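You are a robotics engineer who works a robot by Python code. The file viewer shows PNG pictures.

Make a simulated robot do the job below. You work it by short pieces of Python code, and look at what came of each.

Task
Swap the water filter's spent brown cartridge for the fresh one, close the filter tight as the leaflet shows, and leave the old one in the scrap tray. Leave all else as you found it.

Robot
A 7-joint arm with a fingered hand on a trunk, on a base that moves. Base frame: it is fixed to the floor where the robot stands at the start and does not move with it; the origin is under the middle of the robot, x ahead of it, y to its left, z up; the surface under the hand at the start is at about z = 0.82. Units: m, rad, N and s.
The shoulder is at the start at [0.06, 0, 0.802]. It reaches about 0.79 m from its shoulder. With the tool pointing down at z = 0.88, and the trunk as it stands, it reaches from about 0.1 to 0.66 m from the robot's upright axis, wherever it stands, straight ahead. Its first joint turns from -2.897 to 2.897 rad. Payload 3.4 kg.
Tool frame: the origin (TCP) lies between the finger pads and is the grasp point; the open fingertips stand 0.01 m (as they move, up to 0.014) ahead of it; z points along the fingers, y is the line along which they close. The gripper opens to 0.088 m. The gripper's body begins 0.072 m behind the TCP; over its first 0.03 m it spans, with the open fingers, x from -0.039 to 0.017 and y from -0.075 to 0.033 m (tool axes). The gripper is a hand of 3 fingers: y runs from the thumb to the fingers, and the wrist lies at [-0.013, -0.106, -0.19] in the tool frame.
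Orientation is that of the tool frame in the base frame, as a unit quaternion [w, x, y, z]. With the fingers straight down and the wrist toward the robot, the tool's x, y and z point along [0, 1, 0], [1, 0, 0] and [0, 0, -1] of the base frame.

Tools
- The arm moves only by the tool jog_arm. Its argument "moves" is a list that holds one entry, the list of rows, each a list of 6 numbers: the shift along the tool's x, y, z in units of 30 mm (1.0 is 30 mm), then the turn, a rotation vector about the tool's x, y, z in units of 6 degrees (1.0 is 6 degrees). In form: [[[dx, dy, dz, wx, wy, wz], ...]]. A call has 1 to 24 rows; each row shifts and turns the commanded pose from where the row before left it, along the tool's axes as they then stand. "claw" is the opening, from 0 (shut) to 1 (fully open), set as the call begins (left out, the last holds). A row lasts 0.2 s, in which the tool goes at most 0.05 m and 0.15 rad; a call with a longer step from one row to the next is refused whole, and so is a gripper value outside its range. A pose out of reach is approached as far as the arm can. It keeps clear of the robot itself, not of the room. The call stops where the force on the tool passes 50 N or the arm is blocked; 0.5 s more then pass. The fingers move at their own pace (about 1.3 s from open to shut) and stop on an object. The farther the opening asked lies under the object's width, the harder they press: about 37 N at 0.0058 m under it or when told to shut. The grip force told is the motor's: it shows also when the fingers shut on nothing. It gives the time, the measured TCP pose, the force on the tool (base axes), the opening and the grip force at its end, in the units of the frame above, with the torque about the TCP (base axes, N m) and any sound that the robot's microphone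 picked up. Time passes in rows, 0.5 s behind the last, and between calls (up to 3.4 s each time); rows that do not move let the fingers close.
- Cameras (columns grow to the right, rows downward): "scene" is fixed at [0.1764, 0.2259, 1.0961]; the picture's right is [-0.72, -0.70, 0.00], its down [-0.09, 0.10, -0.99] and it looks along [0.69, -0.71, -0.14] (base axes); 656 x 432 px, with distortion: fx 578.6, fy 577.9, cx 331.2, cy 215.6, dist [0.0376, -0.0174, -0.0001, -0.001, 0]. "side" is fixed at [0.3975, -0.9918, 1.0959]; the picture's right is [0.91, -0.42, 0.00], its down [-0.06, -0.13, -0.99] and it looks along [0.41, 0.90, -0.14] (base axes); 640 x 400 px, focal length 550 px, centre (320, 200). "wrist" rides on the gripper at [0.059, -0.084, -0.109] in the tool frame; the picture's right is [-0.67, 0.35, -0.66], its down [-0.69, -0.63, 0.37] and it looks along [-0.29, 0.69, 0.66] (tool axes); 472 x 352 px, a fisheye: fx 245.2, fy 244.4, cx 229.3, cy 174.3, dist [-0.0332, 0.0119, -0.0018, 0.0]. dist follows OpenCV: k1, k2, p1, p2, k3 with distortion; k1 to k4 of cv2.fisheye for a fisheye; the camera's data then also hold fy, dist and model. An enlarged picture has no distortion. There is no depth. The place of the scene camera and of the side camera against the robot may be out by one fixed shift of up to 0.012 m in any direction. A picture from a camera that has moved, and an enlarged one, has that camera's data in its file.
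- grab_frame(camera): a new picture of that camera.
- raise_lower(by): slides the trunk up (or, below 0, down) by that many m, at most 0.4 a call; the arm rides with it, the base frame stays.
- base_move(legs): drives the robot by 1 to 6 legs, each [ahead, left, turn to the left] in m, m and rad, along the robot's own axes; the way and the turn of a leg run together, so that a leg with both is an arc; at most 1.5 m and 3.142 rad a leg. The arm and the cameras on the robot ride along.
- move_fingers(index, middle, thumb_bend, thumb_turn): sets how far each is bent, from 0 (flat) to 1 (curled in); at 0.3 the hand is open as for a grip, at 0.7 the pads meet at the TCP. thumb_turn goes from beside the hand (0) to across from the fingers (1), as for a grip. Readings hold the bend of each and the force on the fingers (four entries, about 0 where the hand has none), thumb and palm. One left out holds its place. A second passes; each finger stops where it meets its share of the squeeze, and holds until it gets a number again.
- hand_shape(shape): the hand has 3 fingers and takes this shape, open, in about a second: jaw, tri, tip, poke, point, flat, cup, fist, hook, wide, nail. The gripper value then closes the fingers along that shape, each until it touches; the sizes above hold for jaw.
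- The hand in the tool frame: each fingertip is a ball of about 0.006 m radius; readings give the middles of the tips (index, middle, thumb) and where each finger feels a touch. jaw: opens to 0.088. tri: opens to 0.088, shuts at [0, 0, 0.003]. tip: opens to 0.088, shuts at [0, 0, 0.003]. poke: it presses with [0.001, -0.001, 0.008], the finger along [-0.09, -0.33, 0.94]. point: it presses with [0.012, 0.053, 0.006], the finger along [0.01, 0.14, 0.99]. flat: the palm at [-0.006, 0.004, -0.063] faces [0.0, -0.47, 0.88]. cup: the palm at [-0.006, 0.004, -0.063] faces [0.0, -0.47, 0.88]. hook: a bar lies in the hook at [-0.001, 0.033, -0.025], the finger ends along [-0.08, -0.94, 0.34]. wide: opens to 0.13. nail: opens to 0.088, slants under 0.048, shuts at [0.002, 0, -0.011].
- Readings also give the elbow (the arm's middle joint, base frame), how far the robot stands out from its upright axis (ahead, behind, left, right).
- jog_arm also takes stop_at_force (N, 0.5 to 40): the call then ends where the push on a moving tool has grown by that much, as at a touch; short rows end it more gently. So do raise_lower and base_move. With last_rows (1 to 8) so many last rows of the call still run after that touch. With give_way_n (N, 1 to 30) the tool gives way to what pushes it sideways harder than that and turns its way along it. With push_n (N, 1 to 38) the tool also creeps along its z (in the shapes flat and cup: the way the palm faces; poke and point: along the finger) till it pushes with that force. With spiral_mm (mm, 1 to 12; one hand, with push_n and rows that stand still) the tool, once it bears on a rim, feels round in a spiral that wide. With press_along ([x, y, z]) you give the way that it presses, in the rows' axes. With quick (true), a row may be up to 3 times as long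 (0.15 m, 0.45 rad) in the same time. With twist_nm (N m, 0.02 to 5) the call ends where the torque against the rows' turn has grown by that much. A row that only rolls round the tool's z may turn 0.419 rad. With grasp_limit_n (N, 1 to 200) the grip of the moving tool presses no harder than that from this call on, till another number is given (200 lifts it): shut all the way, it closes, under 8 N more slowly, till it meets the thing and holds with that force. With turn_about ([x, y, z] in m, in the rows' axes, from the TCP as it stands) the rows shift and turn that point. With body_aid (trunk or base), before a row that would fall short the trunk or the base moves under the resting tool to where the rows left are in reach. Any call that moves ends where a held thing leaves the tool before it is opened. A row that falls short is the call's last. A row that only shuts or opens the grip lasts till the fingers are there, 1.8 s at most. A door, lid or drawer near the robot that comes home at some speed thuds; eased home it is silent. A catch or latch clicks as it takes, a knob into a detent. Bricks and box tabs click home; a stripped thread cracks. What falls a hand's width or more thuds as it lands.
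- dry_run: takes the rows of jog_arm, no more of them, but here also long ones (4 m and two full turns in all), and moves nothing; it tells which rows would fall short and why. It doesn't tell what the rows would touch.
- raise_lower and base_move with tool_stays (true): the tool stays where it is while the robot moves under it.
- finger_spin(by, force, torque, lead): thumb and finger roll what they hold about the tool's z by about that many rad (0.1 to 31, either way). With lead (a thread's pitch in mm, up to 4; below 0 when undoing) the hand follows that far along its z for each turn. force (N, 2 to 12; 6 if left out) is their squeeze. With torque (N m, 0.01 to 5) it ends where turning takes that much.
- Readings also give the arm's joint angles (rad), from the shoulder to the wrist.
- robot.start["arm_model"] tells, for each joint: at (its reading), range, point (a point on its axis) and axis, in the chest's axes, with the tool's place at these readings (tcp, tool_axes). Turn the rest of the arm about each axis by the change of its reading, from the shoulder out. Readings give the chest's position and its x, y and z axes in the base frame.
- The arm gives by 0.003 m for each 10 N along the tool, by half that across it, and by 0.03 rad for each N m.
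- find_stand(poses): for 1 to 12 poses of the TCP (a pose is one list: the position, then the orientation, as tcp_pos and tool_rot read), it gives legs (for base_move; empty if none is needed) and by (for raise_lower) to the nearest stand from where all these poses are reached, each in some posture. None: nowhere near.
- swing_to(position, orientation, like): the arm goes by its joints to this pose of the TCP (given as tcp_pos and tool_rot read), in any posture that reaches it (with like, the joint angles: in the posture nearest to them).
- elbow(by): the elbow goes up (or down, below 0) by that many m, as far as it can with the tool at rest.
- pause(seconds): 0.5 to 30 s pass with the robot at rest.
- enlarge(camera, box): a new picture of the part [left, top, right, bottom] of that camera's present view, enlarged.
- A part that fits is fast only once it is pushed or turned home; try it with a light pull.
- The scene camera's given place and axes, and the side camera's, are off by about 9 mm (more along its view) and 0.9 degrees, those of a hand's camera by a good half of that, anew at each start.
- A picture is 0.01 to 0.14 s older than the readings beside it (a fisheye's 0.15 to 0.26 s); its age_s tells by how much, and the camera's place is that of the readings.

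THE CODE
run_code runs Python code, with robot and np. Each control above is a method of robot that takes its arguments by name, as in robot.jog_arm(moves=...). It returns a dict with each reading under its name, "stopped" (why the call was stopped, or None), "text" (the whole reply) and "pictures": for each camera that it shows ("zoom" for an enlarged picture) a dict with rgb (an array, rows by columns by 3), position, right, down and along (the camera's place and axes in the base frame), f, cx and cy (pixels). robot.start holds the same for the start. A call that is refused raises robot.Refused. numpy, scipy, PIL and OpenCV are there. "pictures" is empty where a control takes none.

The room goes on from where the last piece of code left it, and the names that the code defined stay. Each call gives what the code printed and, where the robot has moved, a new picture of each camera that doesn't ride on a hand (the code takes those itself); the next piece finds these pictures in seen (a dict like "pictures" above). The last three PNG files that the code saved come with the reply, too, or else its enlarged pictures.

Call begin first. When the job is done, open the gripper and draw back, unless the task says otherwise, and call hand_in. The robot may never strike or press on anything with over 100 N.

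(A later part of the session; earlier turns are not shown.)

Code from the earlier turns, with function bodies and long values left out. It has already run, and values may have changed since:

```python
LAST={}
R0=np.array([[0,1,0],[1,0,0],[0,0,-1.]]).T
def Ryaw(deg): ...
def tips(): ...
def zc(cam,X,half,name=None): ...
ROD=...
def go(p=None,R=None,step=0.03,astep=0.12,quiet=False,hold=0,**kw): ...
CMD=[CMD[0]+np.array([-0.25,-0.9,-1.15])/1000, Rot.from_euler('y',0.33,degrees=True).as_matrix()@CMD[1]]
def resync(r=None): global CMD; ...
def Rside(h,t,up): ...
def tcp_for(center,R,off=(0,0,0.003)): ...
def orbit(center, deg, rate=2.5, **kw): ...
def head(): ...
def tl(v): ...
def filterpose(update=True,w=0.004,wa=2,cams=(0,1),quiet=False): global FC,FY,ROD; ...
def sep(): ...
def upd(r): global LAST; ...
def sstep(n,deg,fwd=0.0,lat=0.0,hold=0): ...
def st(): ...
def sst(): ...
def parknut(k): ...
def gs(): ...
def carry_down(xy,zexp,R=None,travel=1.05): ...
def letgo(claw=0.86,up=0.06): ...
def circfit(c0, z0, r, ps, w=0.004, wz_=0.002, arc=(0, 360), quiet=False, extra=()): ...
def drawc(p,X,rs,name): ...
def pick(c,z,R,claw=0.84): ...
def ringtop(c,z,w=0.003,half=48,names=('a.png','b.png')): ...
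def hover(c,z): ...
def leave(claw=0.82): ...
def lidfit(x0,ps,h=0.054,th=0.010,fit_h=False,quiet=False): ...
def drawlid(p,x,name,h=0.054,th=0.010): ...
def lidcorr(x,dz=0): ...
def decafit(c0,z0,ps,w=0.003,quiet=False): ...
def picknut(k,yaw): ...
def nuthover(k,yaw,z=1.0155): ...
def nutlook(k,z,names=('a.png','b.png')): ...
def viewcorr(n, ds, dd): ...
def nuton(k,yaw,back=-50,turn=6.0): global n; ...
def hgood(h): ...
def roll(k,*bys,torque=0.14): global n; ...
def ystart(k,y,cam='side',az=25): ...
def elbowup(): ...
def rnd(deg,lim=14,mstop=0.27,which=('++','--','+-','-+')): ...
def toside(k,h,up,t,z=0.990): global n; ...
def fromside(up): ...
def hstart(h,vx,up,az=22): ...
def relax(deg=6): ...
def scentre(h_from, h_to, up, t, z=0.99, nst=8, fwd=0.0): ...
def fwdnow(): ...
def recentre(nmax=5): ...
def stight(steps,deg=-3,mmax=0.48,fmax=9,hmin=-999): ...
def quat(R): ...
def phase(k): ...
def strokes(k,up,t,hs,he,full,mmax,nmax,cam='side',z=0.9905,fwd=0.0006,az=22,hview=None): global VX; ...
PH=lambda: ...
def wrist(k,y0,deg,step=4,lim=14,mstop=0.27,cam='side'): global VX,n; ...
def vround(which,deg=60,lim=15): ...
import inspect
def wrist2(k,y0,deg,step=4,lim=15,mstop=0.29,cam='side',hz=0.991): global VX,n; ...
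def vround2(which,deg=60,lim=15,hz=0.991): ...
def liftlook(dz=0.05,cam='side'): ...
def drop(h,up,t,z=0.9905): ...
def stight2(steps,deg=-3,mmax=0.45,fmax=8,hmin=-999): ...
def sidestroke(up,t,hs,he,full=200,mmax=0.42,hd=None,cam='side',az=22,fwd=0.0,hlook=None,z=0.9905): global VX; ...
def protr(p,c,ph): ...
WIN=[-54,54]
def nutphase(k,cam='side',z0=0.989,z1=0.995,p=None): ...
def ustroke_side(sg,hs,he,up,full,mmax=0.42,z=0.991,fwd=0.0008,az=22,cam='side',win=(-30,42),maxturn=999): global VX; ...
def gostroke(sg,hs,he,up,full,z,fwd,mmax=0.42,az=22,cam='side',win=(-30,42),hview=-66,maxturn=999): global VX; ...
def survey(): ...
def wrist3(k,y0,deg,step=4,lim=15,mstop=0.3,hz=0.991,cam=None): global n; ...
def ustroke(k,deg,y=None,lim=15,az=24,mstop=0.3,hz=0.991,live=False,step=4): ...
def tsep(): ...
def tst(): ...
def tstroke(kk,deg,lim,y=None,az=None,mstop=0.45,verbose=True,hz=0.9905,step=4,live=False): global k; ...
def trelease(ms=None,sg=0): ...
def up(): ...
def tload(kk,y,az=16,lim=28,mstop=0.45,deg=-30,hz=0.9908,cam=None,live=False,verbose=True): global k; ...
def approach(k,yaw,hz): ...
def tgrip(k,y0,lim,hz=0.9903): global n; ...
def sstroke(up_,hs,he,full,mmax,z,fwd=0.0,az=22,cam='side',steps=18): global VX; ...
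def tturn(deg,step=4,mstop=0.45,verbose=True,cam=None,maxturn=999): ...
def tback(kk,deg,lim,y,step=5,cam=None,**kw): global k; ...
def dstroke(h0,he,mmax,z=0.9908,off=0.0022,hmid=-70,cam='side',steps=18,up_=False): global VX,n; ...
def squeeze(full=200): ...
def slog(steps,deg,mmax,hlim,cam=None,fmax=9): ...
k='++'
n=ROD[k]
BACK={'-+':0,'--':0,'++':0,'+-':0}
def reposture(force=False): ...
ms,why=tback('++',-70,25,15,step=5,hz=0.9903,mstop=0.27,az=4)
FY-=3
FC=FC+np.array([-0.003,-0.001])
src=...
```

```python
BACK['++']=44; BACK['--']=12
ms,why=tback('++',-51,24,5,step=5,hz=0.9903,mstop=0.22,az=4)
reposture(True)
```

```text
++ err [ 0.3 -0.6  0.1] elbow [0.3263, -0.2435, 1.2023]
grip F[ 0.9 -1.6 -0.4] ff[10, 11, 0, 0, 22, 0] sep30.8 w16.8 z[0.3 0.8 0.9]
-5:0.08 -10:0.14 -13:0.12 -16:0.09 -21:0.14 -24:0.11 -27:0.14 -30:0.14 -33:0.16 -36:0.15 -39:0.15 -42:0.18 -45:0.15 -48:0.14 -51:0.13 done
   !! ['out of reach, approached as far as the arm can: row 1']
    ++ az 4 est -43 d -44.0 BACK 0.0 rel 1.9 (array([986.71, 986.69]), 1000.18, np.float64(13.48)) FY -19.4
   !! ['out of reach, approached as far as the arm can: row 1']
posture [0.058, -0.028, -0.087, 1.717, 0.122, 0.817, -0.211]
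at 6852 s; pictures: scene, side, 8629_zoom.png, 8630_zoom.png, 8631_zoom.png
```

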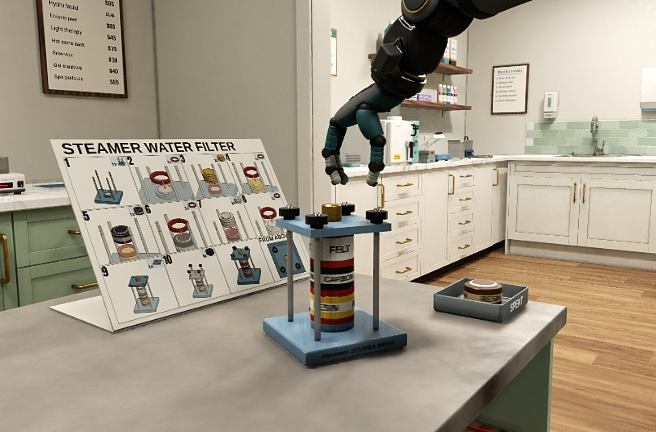

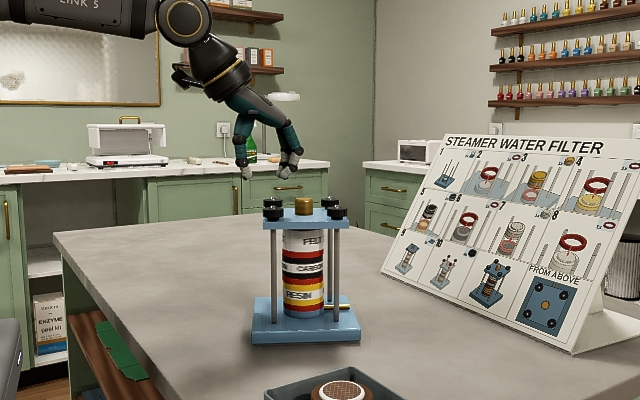

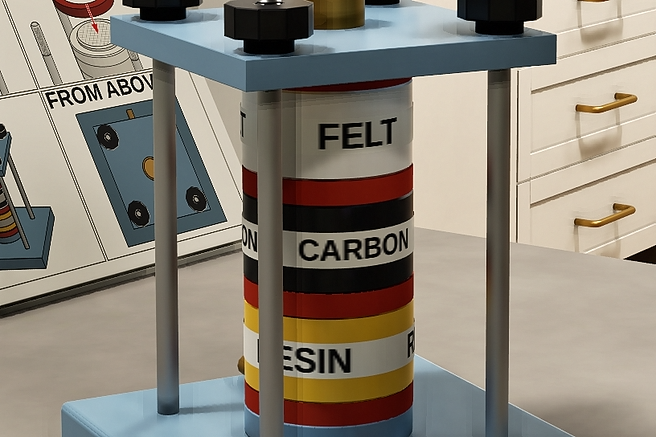

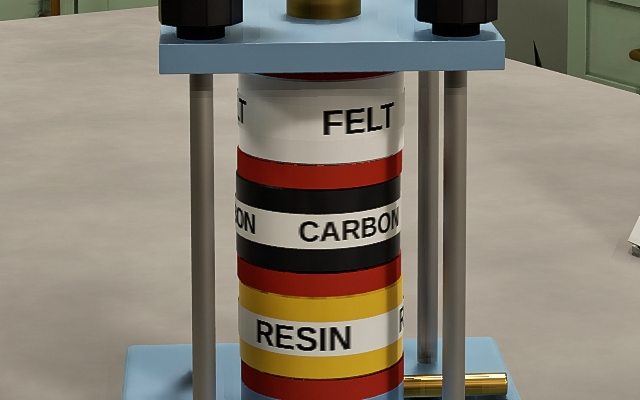

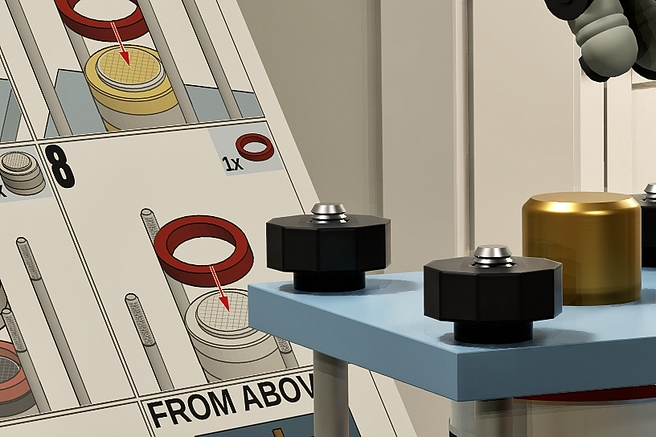

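```python
r=upd(robot.raise_lower(by=-0.07,tool_stays=True)); resync(); print(r['tcp_pos'],r['chest position'],r['joint angles'])
r=upd(robot.hand_shape(shape='tip')); resync(); r=go(claw=0.42,hold=4,quiet=True); filterpose(w=0.002,wa=1)
def preside(kk,h,up_):
    global k,n
    k=kk; n=ROD[k]
    if up_: go([0.64,-0.32,1.06],Ryaw(30),astep=0.1,quiet=True)
    else: go([0.64,-0.25,1.06],Ryaw(-20),astep=0.1,quiet=True)
    Rm=Rside(h,50,up_); go(tcp_for([n[0]-0.02,n[1],1.05],Rm),Rm,astep=0.1,quiet=True)
    Rg=Rside(h,13,up_); go(tcp_for([*n,1.025],Rg),Rg,astep=0.1,quiet=True); resync(); print(LAST['joint angles'],LAST['elbow'])
k='+-'; WIN[:]=[-54,54]; VX=float(nutphase(k,'side')[0]); h0=hstart(86,VX,True,az=25); print(VX,(VX-FY)%36,h0)
preside('+-',h0-14,True)
why=dstroke(h0,47,0.50,z=0.9903,off=0.0008,hmid=70,up_=True)
```

```text
[0.639, -0.2889, 1.0399] [0.1381, -0.253, 0.9006] [0.061, 0.002, -0.086, 1.457, 0.106, 1.045, -0.18]
filter [ 0.6901 -0.3013] -19.4 score 80.43 shift mm [ 0. -0.]
0.0 19.395143645899772 79.0
[0.463, 0.305, -0.155, 1.649, 1.616, 1.08, -0.471] [0.2947, -0.3046, 1.1396]
centred; mean err mm [ 0.1 -1.   0.8] sd [0.3 0.3 0.6]
-0.8 [0.2 0.3] [0.517, 0.539, -0.136, 1.422, 1.545, 1.335, -0.494]
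   6 [0.1 0.1 0.8] 4.7 4.9 0.035 0.7 [-1.4 -1. ]
   11 [0.4 0.4 1.9] 8.5 8.9 0.0349 1.1 [ 0.1 -1.3]
   19 [ 0.8 -0.1  2.5] 16.8 16.6 0.0336 1.1 [-0.8 -1.2]
   27 [ 0.5 -0.4  3.8] 22.9 22.8 0.0323 1.3 [-1.  -1.4]
   200 [ 1.  -0.6  4.5] 31.7 32.7 0.0311 2.6 [0.8 0.8]
79.0 F [ 2.  -1.7  5. ] M 0.06 36.6 31.7 32.7 0.0311 az [35.5, 18.2] nom 25.0 z 0.9908 0.9908 fwd 2.3  
76: M0.09 fw2.6 F[ 0.9 -1.7  4.9] sep31.1 z0.9/0.9
74: M0.13 fw2.8 F[ 0.5 -4.1  4.5] sep31.1 z1.2/1.0
70: M0.15 fw3.0 F[ 0.7 -0.8  5. ] sep31.7 z1.5/1.1
68: M0.15 fw2.8 F[ 1.6 -3.6  4.3] sep30.8 z2.1/1.0
65: M0.14 fw2.8 F[ 1.2 -0.9  5.4] sep30.8 z2.1/1.1
61: M0.15 fw3.0 F[2.3 0.9 4.9] sep31.7 z1.1/2.2
59: M0.18 fw4.0 F[ 1.7 -1.   5.4] sep31.7 z1.4/2.5
56: M0.17 fw4.0 F[ 3.  -0.6  6.1] sep31.8 z0.0/2.2
53: M0.21 fw4.2 F[ 2.6 -0.9  8. ] sep31.8 z-1.4/0.6
50: M0.17 fw2.8 F[1.2 0.7 5.4] sep31.8 z-1.5/0.7 range
F [0.19, 0.69, -0.1]
(np.float64(15.5), np.float64(3.18)) rel 34.9 turned 20.5
at 6890 s; pictures: scene, side, 8643_zoom.png, 8644_zoom.png, 8683_zoom.png
```

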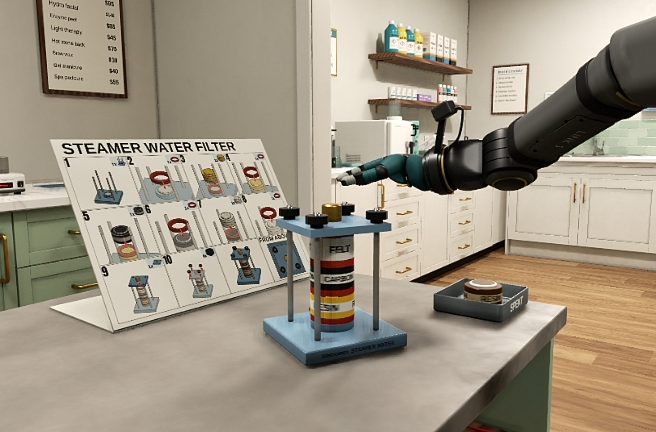

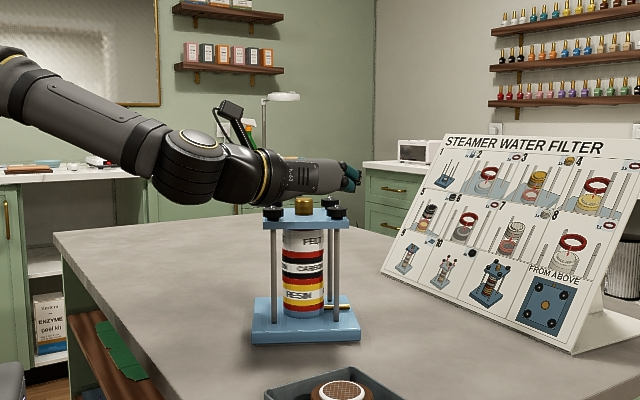

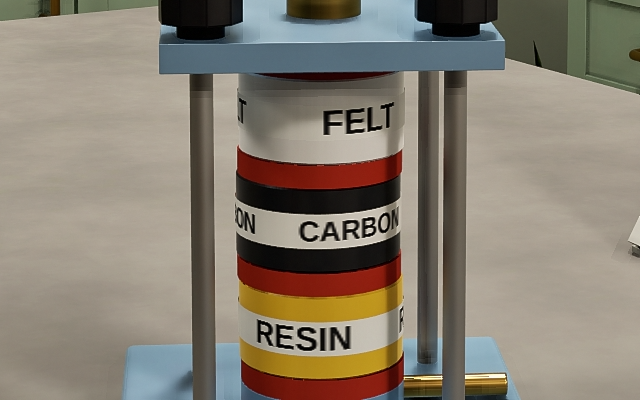

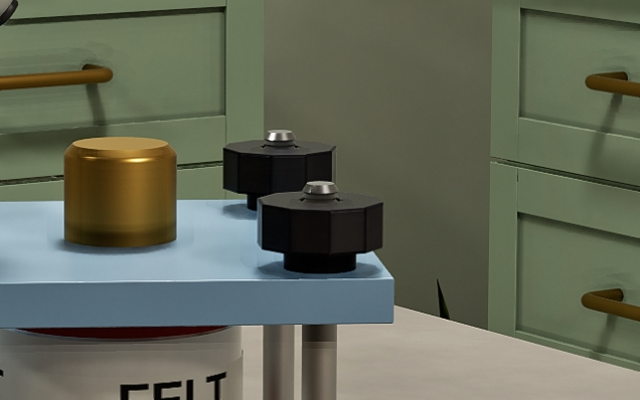

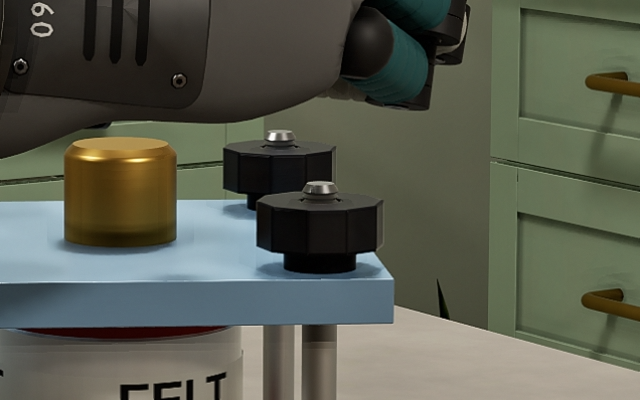

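```python
BACK['+-']=107
why=dstroke(hstart(86,VX,True,az=25),47,0.50,z=0.9903,off=0.0005,hmid=75,up_=True)
```

```text
centred; mean err mm [-0.  -0.6 -1.5] sd [0.6 0.9 0.8]
0.6 [-0.  -1.1] [0.564, 0.805, -0.086, 0.988, 1.443, 1.59, -0.372]
   6 [ 0.3  0.2 -0.1] 5.9 6.1 0.0357 0.7 [-0.5  0.6]
   11 [ 0.4  0.3 -0. ] 11.2 10.7 0.0332 0.8 [-0.5 -0.5]
   19 [ 0.7 -0.1  0.2] 19.1 19.6 0.0326 0.9 [-0.4 -0.1]
   27 [ 0.9 -0.7  0.4] 24.7 25.3 0.0326 0.8 [-0.6 -0.1]
   200 [ 0.2 -1.9  0.6] 33.2 36.2 0.0313 -0.3 [-0.   0.2]
94.6 F [ 0.5 -3.2  0.4] M -0.1 37.0 33.2 36.2 0.0313 az [24.2, 29.9] nom 25.1 z 0.99 0.9902 fwd -0.8  
92: M0.20 fw-0.3 F[ 1.5 -3.5 -0.4] sep33.0 z0.4/-0.6
89: M0.14 fw-0.2 F[ 1.8 -1.5  0.9] sep33.2 z-0.8/-1.3
86: M0.19 fw-0.2 F[ 0.6 -3.6 -0.6] sep33.2 z-0.9/-1.5
83: M-0.03 fw-0.1 F[ 1.9 -0.8  2.7] sep31.8 z2.0/2.0
80: M0.07 fw1.7 F[ 1.8 -1.4  3.9] sep31.1 z2.1/1.0
77: M0.12 fw1.8 F[ 2. -0.  6.] sep32.1 z-0.7/0.1
74: M0.19 fw2.1 F[1.1 0.4 5.4] sep31.5 z-1.0/0.3
71: M0.18 fw2.4 F[1.7 0.4 5.4] sep31.5 z-0.1/1.2
68: M0.23 fw3.0 F[1.3 1.  5.6] sep31.5 z-0.1/1.2
65: M0.21 fw3.2 F[2.1 1.5 4.5] sep31.5 z0.3/1.6
62: M0.21 fw3.0 F[1.1 1.  5.6] sep31.5 z0.6/1.9
59: M0.23 fw3.2 F[1.6 0.7 6.6] sep31.5 z0.4/1.7
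56: M0.22 fw3.2 F[1.9 2.6 4.3] sep31.5 z-0.3/1.0
53: M0.18 fw3.9 F[0.9 0.9 6. ] sep30.6 z-0.4/1.4
50: M0.25 fw3.9 F[ 1.5 -0.1  5.6] sep30.6 z-0.0/1.9
47: M0.33 fw4.4 F[ 0.8 -0.9  7. ] sep30.2 z0.1/0.7 range
F [-0.15, -0.08, 0.32]
(np.float64(21.5), np.float64(3.18)) rel 4.9 turned 30.0
at 6924 s; pictures: scene, side, 8727_zoom.png
```

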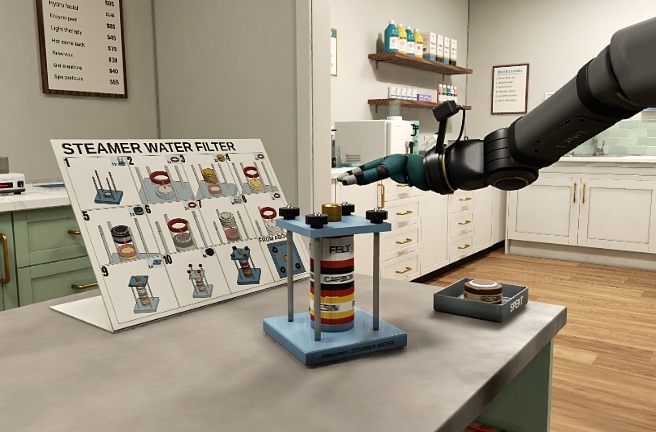

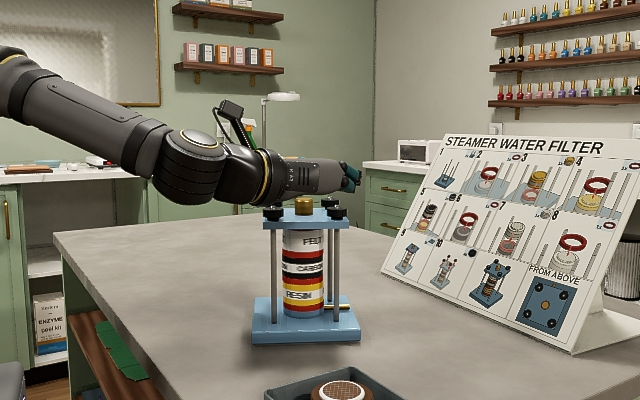

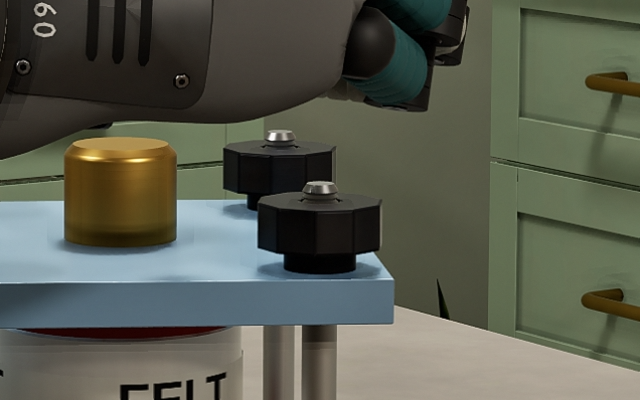

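```python
BACK['+-']=77
why=dstroke(hstart(86,VX,True,az=25),50,0.50,z=0.9903,off=0.0012,hmid=85,up_=True)
```

```text
centred; mean err mm [ 0.  -1.  -0.5] sd [0.3 0.4 0.7]
0.5 [1.2 1.3] [0.585, 0.946, -0.037, 0.747, 1.405, 1.686, -0.284]
   6 [-0.  -0.1  0. ] 5.8 6.0 0.0342 0.7 [1.4 1.5]
   11 [ 0.4 -0.4  0.7] 10.9 11.1 0.0345 0.9 [1.5 0.6]
   19 [ 7.4 -3.2  1. ] 29.9 17.1 0.0224 4.0 [10.   3.3]
squeeze aborted at 19 100.7 F [19.9 -3.1 -0.4] M -0.03 19.0 29.9 17.1 0.0224 az [15.9, 17.8] nom 25.2 z 1.0 0.9933 fwd 2.1  
F [-0.07, -0.16, -0.09]
(np.float64(10.0), np.float64(2.41)) rel 29.4 turned 11.5
at 6946 s; pictures: scene, side, 8752_zoom.png
```

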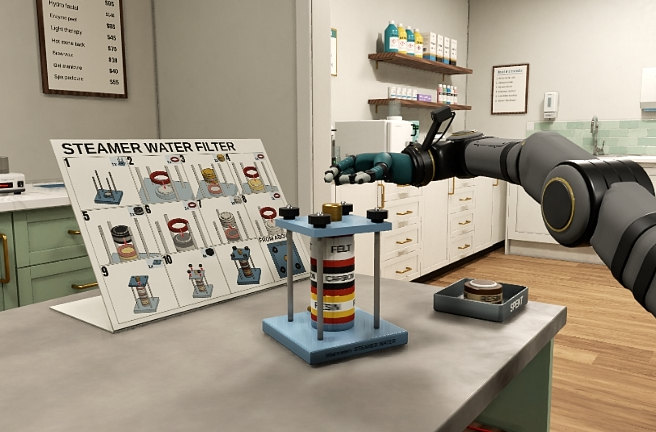

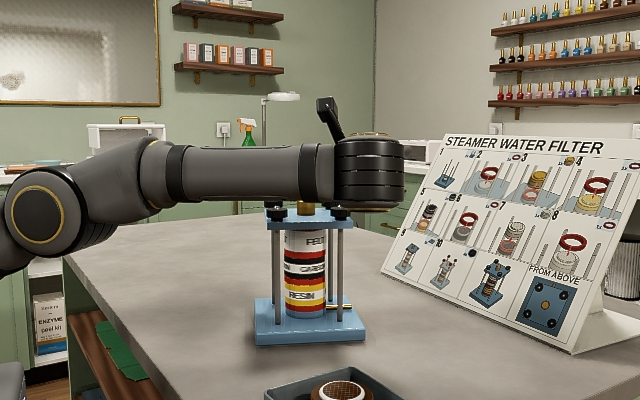

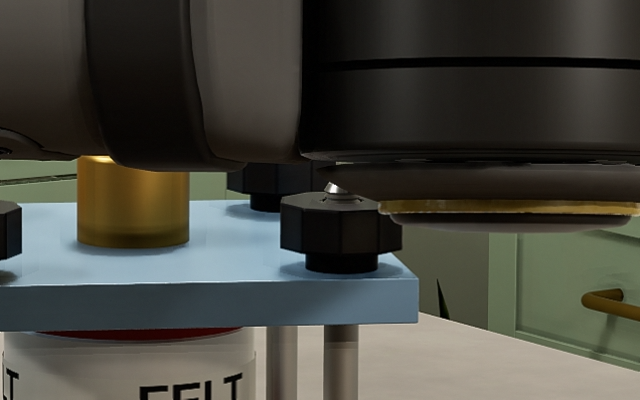

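```python
orbit(n,66-head(),rate=5); resync(); go(CMD[0]+[0,0,0.015],quiet=True)
FY+=2; FC=FC+np.array([0.003,-0.001]); filterpose(w=0.004,wa=3); filterpose(w=0.002,wa=1); print('from start',(FC-[0.6923,-0.2926])*1000,FY+6.9)
WIN[:]=[-54,54]; p=zc('side',[*ROD[k],0.997],53); VX=float(nutphase(k,'side',p=p)[0]); print(VX,'rel',(VX-FY)%36,protr(p,ROD[k],VX))
def squeeze(full=200):
    global n
    for tr in range(4):
        go(claw=0.0,hold=4,grasp_limit_n=6,quiet=True); r=go(claw=0.0,hold=4,grasp_limit_n=11,quiet=True); F=tl(r['mean force']); T=tips()
        print('   11',F,sep(),round(fwdnow()*1000,1),((T[[0,2],2]-0.99)*1000).round(1))
        if sep()<0.0315 or r['stopped']: go(claw=0.42,hold=2,quiet=True); resync(); return False
        if F[2]>=1.4: break
        go(claw=0.42,hold=2,quiet=True); d=CMD[1][:2,2]/np.linalg.norm(CMD[1][:2,2]); sstep(n,0,fwd=0.0008,hold=1); n=n+0.0005*d
    else: return False
    for lim in (19,27,full):
        r=go(claw=0.0,hold=2,grasp_limit_n=lim,quiet=True); ff=r['finger forces']; F=tl(r['mean force']); fw=fwdnow(); T=tips()
        print('  ',lim,F,ff[0],ff[4],sep(),round(fw*1000,1),((T[[0,2],2]-0.99)*1000).round(1))
        bad=r['stopped'] or min(ff[0],ff[4])<0.5*min(lim,37) or sep()<0.0298 or abs(F[2])>(4.5 if lim<20 else 7) or fw>0.0055 or fw<-0.0035 or abs(F[0])>5 or max(T[0,2],T[2,2])>0.9945
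        if bad:
            print('squeeze aborted at',lim,end=' '); sst(); print(); go(claw=0.42,hold=2,quiet=True); resync(); return False
    sst(); print(); return True
```

```text
filter [ 0.6921 -0.3042] -16.67 score 75.06 shift mm [-1.05 -1.92]
filter [ 0.6921 -0.3042] -16.66 score 74.89 shift mm [-0. -0.]
from start [ -0.2439 -11.5775] -9.762807228889196
24.0 rel 4.662807228889193 (array([986.83, 986.96]), 1001.17, np.float64(14.27))
at 6949 s; pictures: scene, side, 8758_zoom.png, 8759_zoom.png, 8760_zoom.png
```

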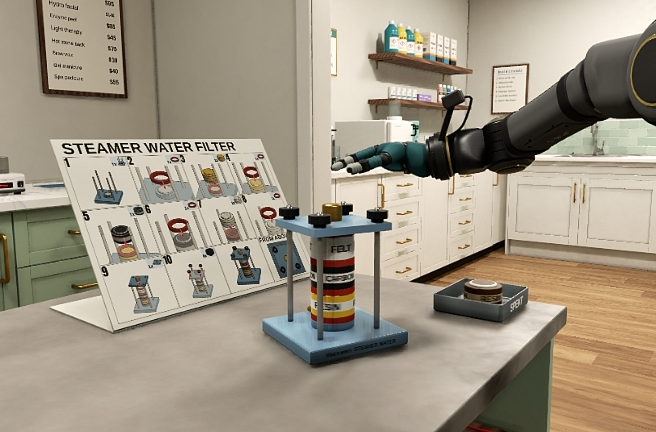

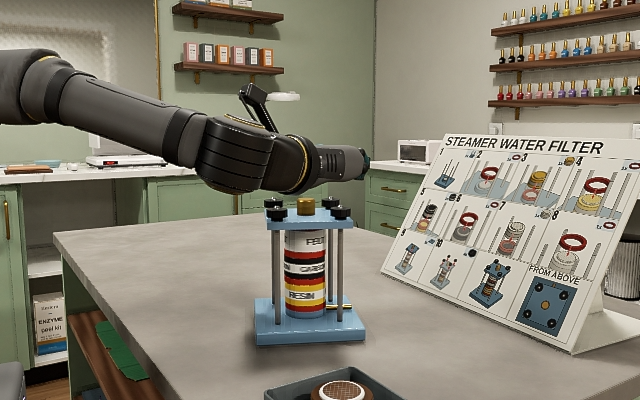

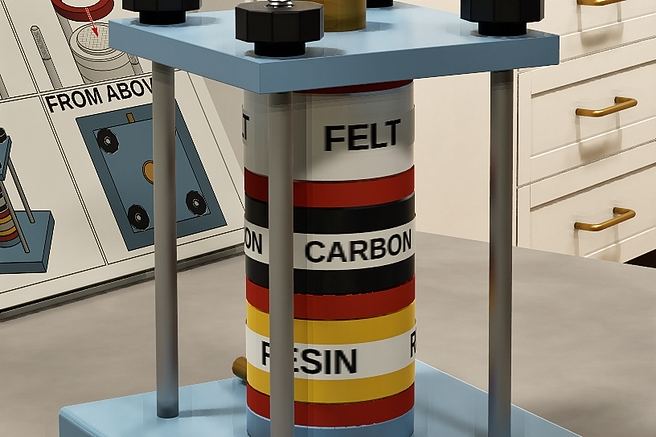

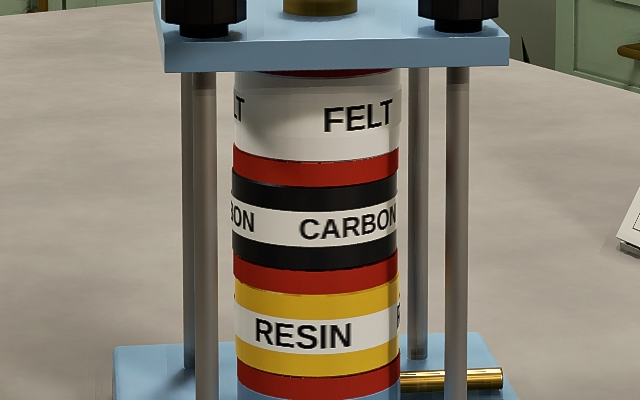

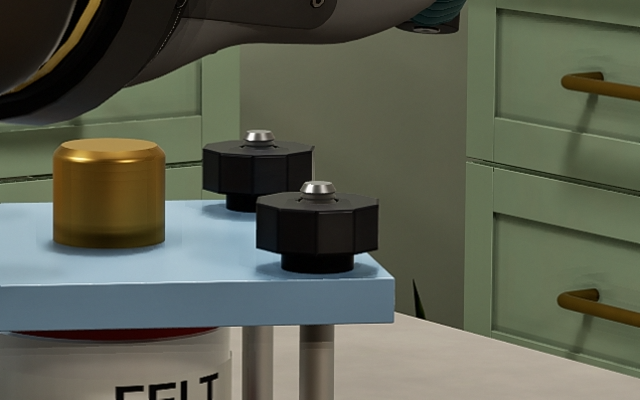

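```python
why=dstroke(68,48,0.48,z=0.9902,off=0.001,hmid=60,up_=True)
```

```text
centred; mean err mm [ 0.4  0.2 -0.3] sd [0.6 0.7 0.6]
1.3 [-0.3  1.7] [0.543, 0.398, -0.063, 1.632, 1.618, 1.11, -0.557]
   11 [0.2 1.4 1.4] 0.0337 0.7 [1.4 0.3]
   19 [0.7 1.3 2.5] 17.5 16.0 0.0332 2.7 [0.8 2.2]
   27 [0.5 1.8 3.2] 24.4 22.5 0.0326 3.1 [0.7 1.3]
   200 [1.1 0.4 4. ] 31.9 32.2 0.0314 3.8 [0.6 2. ]
67.8 F [-0.6 -1.6  4.6] M 0.15 36.9 31.9 32.2 0.0314 az [3.6, 12.1] nom 25.8 z 0.9906 0.992 fwd 3.7  
65: M-0.04 fw3.8 F[ 1.2 -0.8  5.4] sep31.4 z0.7/2.1
63: M0.01 fw4.0 F[ 1.8 -1.1  5.6] sep31.0 z0.9/1.2
60: M0.10 fw4.2 F[ 1.8 -1.7  5.4] sep30.0 z-0.8/-0.4
57: M0.20 fw2.4 F[ 2.  -2.5  5.4] sep29.7 z-0.8/-0.6
54: M0.23 fw2.5 F[ 0.9 -0.7  6.1] sep29.0 z0.9/0.7
51: M0.36 fw3.8 F[ 3.  -1.6  5.6] sep29.0 z1.8/1.8
47: M-0.11 F[ 2.6 -0.6 11.5] sep
F [-0.5, -0.1, -0.07]
(np.float64(26.0), np.float64(3.45)) rel 6.7 turned -2.0
at 6974 s; pictures: scene, side, 8794_zoom.png
```

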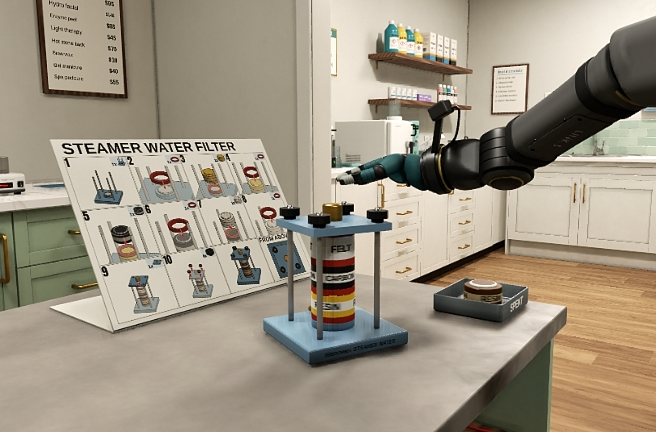

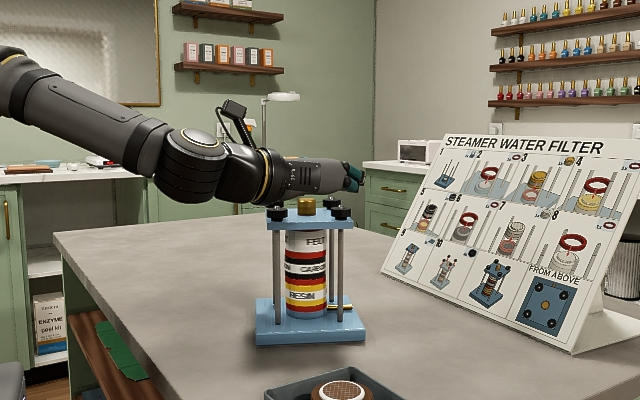

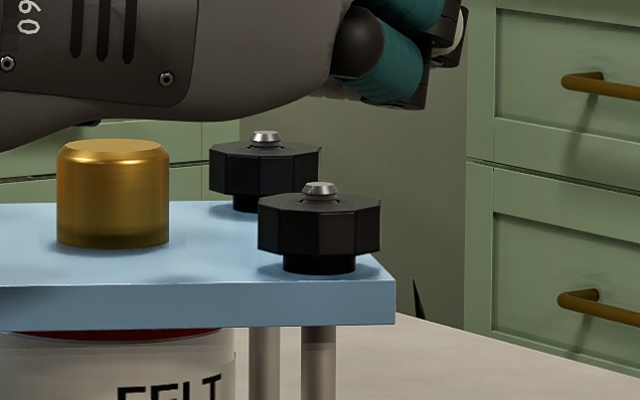

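```python
filterpose(w=0.002,wa=2); WIN[:]=[-54,54]; VX=float(nutphase(k,'side')[0]); print(VX,'rel',(VX-FY)%36)
why=dstroke(hstart(70,VX,True,az=23),46,0.33,z=0.9902,off=0.0006,hmid=60,up_=True)
```

```text
filter [ 0.6925 -0.3052] -17.55 score 75.2 shift mm [ 0.48 -1.06]
24.5 rel 6.04823227385112
centred; mean err mm [-0.  -1.  -0.9] sd [0.6 0.5 1. ]
-0.8 [-0.3 -0.3] [0.536, 0.374, -0.068, 1.663, 1.635, 1.075, -0.567]
   11 [0.2 1.1 0.3] 0.0345 1.0 [0.5 1.3]
   11 [ 0.3 -1.   1.1] 0.0327 1.1 [1.  0.6]
   11 [0.7 0.2 2.1] 0.0326 2.4 [0.5 0. ]
   19 [1.2 0.4 2.7] 19.9 18.0 0.0312 2.9 [1.5 0.7]
   27 [1.9 0.6 4.4] 25.1 23.6 0.0311 3.1 [1.2 1.4]
   200 [ 1.6 -1.2  6.2] 30.1 30.6 0.029 6.7 [1.  0.1]
squeeze aborted at 200 66.2 F [ 1.8 -3.6  9. ] M -0.14 37.1 30.1 30.6 0.029 az [13.7, 6.9] nom 23.7 z 0.991 0.9901 fwd 5.5  
F [-0.28, 0.25, -0.19]
(np.float64(23.5), np.float64(3.28)) rel 5.0 turned 1.0
at 7004 s; pictures: scene, side, 8797_zoom.png, 8798_zoom.png, 8832_zoom.png
```

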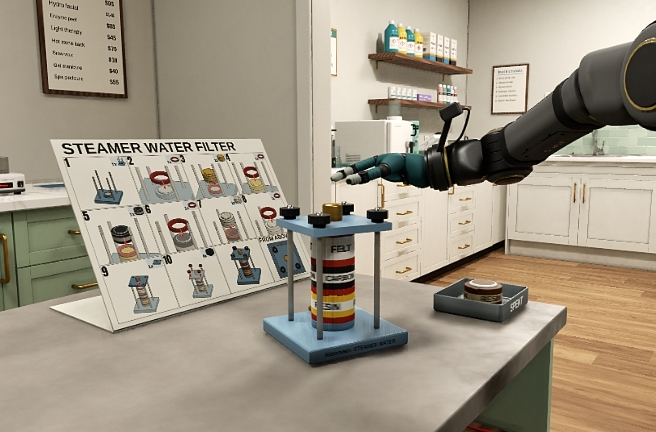

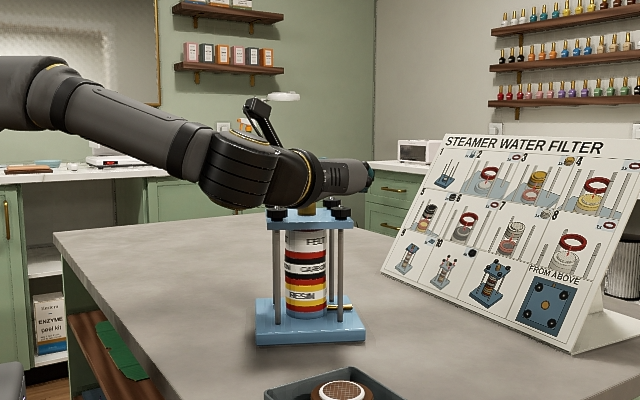

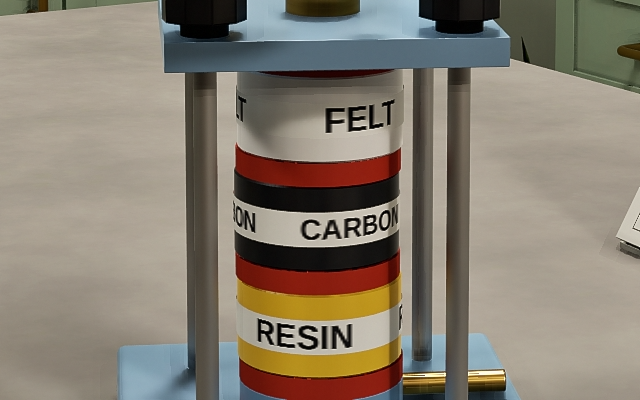

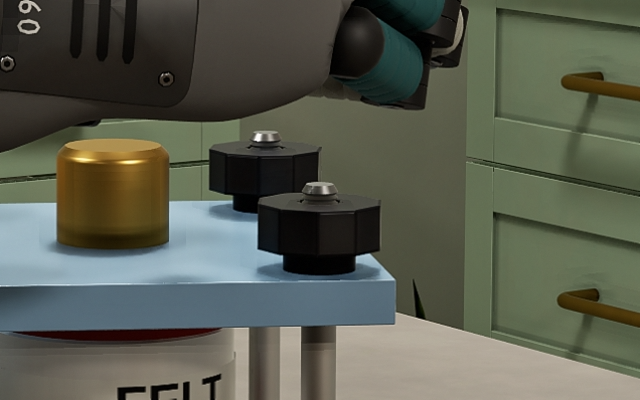

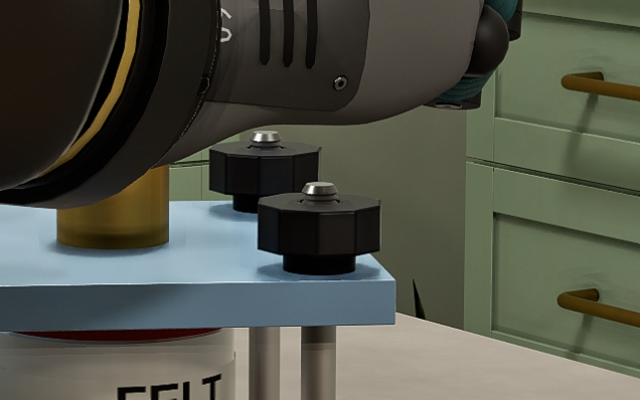

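```python
filterpose(w=0.002,wa=1,update=False)
why=dstroke(101.5,72,0.46,z=0.9899,off=0.0012,hmid=92,up_=True)
orbit(n,66-head(),rate=5); resync(); go(CMD[0]+[0,0,0.015],quiet=True); filterpose(w=0.004,wa=3); WIN[:]=[-54,54]; VX=float(nutphase(k,'side')[0]); print(VX,'rel',(VX-FY)%36)
```

```text
filter [ 0.6925 -0.3053] -17.58 score 75.01 shift mm [ 0.   -0.03]
centred; mean err mm [ 0.1  0.1 -0.5] sd [0.3 0.4 0.4]
-1.1 [0.  1.1] [0.597, 1.03, 0.002, 0.6, 1.384, 1.703, -0.225]
   11 [-0.1 -0.9  0.2] 0.035 -1.1 [ 0.2 -0.1]
   11 [ 0.3 -0.4  0.7] 0.0345 1.5 [0.7 2.6]
   11 [0.3 0.2 2.2] 0.0351 0.7 [1.  1.6]
   19 [ 1.1 -0.3  4.2] 17.7 17.8 0.0311 3.8 [0.9 0.2]
   27 [ 1.7 -1.3  6.9] 23.3 23.1 0.03 4.6 [2.  1.7]
   200 [ 2.2 -3.2  9.6] 30.0 33.4 0.0273 4.7 [ 0.6 -0.2]
squeeze aborted at 200 101.9 F [ 1.8 -4.7 10.8] M 0.02 36.8 30.0 33.4 0.0273 az [12.2, 10.1] nom 24.4 z 0.9906 0.9898 fwd 4.4  
F [-0.05, -0.14, 0.15]
(np.float64(24.0), np.float64(3.2)) rel 5.5 turned -0.5
filter [ 0.6925 -0.3053] -17.58 score 75.19 shift mm [ 0.01 -0.04]
24.5 rel 6.08071383502984
at 7040 s; pictures: scene, side, 8872_zoom.png, 8873_zoom.png, 8874_zoom.png
```

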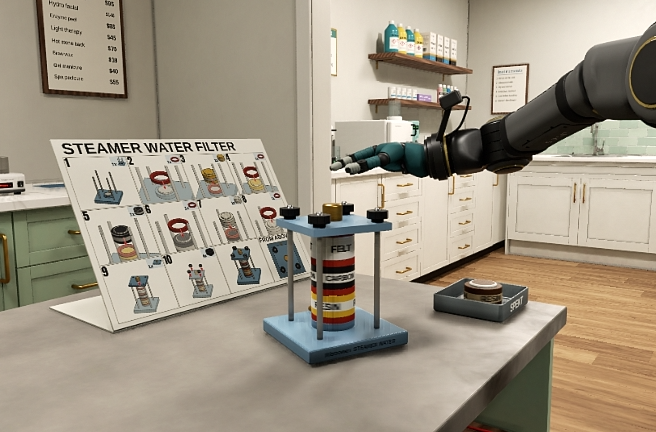

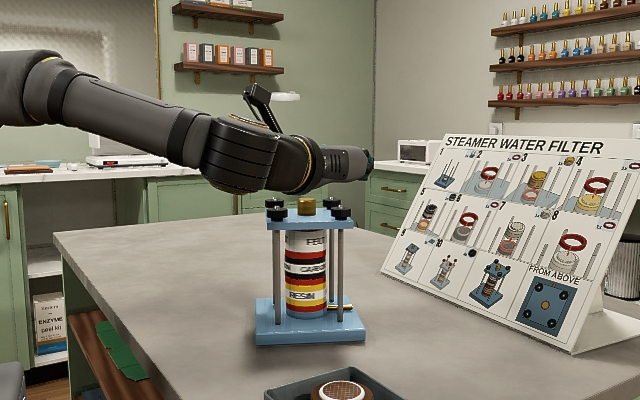

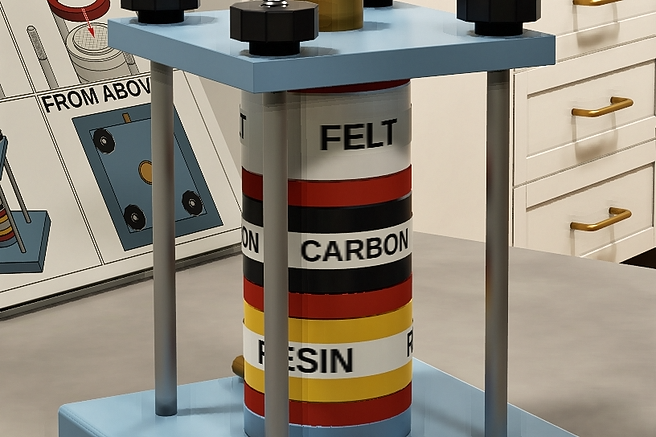

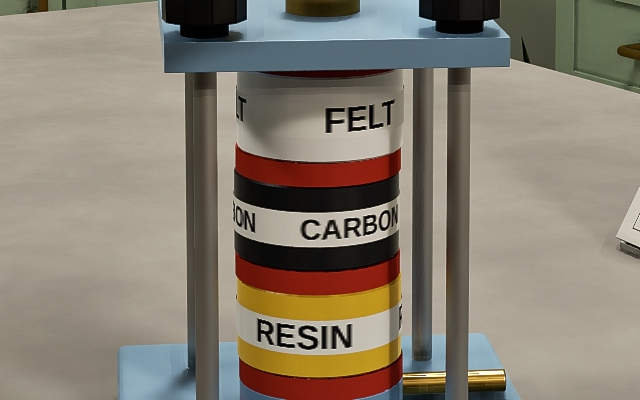

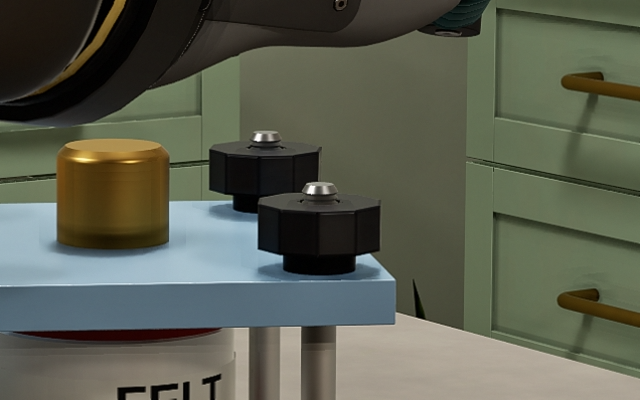

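```python
src=inspect.getsource(squeeze).replace('F[2]>=1.4','F[2]>=1.0').replace('fwd=0.0008','fwd=0.0005').replace('range(4)','range(6)').replace('n+0.0005*d','n+0.0003*d'); exec(src,globals())
why=dstroke(68,46,0.36,z=0.9899,off=0.0008,hmid=60,up_=True)
```

```text
centred; mean err mm [-0.2  0.4 -0.6] sd [0.5 0.3 0.6]
0.6 [0.6 0.7] [0.576, 0.405, -0.024, 1.618, 1.599, 1.105, -0.553]
   11 [ 0.6 -0.3  1.9] 0.0332 0.5 [0.8 0.9]
   19 [ 4.  -2.1  1.9] 32.3 14.7 0.0239 3.1 [10.1  3.6]
squeeze aborted at 19 68.2 F [23.3 -1.1  2.9] M 0.03 18.6 32.3 14.7 0.0239 az [4.3, 24.3] nom 25.7 z 1.0001 0.9936 fwd 0.9  
F [0.12, -0.34, 0.02]
(np.float64(24.0), np.float64(3.34)) rel 5.6 turned 0.5
at 7061 s; pictures: scene, side, 8898_zoom.png
```

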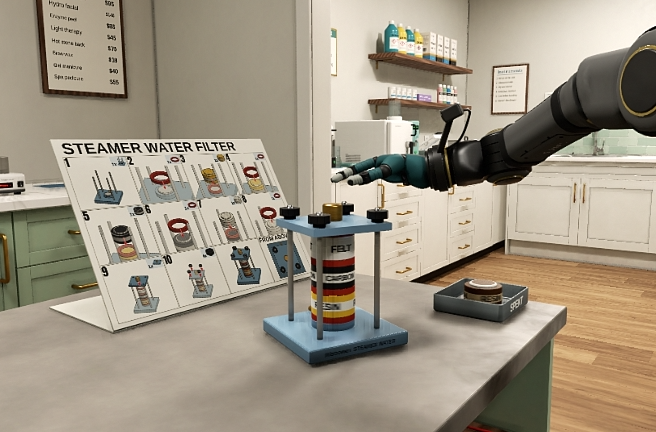

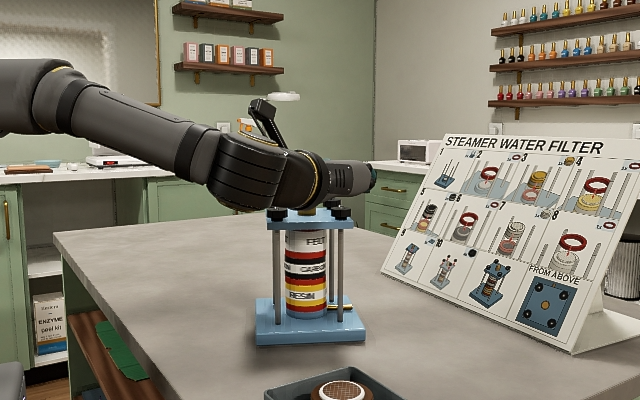

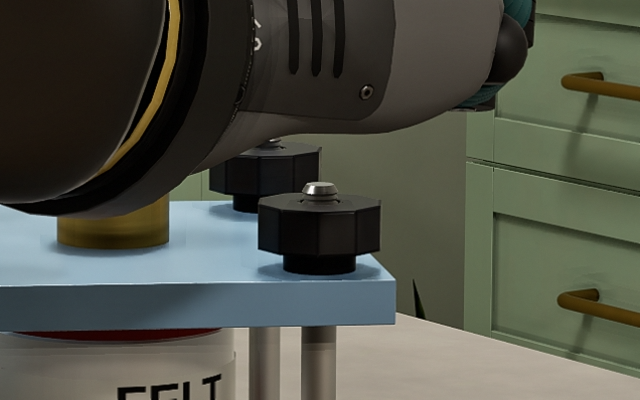

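```python
resync(); fromside(True)
upd(robot.hand_shape(shape='tri')); resync(); go(claw=0.42,hold=4,quiet=True)
filterpose(w=0.004,wa=3); survey()
import inspect
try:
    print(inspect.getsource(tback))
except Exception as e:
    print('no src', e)
```

```text
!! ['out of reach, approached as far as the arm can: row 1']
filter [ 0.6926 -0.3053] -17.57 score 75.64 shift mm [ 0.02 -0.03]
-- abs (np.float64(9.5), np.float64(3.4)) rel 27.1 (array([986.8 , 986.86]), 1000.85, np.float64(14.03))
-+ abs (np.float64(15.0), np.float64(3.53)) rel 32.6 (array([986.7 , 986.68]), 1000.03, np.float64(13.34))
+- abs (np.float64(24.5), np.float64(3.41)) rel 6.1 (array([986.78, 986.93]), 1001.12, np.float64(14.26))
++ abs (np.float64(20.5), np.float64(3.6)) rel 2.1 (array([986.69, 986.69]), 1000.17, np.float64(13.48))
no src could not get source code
at 7074 s; pictures: scene, side, 8911_zoom.png, 8912_zoom.png, 8913_zoom.png
```

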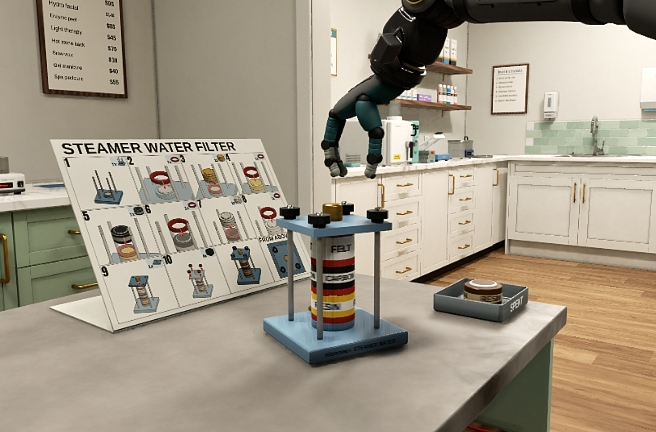

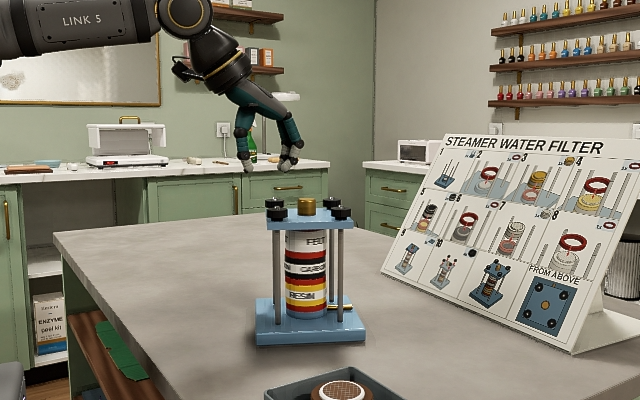

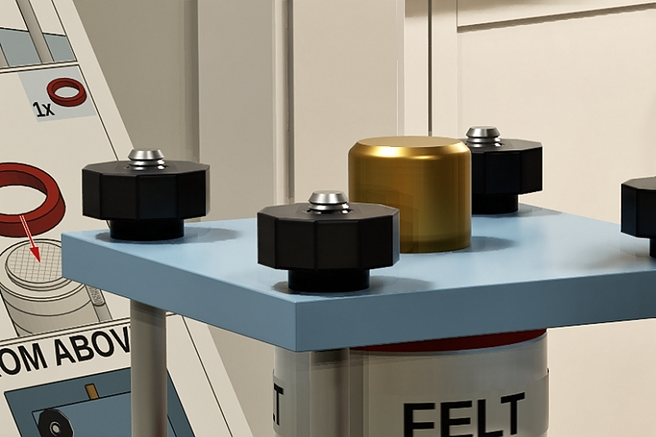

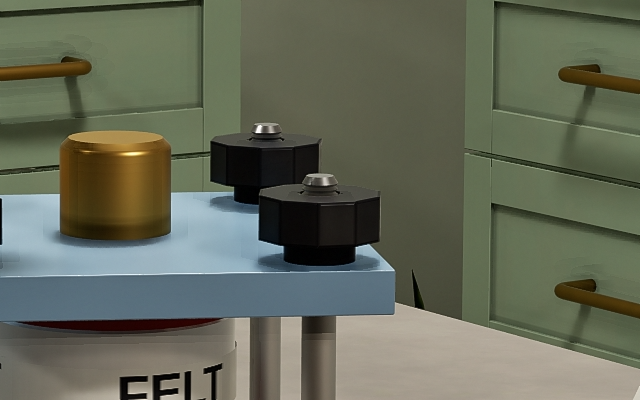

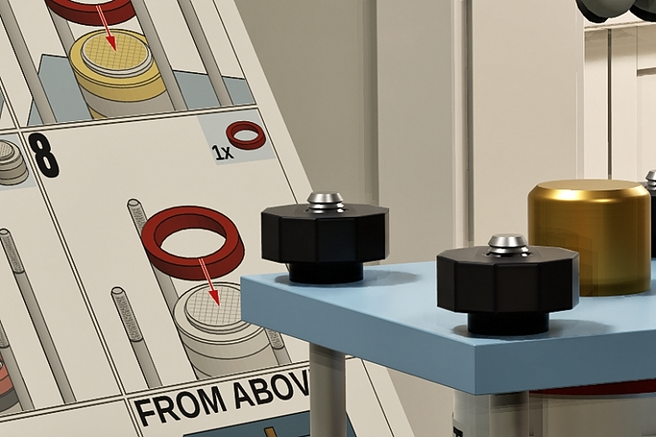

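```python
r=robot.pause(seconds=0.5)
print(r['text'])
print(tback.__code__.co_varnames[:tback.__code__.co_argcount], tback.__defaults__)
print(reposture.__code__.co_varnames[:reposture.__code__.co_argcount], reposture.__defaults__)
```

```text
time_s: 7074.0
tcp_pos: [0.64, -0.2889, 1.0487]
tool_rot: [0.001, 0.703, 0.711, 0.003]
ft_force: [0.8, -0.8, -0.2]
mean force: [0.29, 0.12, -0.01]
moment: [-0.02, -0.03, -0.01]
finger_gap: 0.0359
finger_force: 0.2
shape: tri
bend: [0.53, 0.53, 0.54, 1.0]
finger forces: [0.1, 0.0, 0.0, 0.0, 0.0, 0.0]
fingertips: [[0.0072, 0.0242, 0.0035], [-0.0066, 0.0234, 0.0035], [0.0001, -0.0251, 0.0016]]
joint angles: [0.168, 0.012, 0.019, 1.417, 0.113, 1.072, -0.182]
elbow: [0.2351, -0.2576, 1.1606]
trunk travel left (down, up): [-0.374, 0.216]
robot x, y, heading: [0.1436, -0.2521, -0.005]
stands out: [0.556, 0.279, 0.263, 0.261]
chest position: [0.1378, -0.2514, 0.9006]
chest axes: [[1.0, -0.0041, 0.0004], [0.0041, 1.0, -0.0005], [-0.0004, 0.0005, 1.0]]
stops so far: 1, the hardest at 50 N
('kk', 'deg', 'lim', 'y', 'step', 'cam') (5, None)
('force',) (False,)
at 7074 s; pictures: scene, side
```

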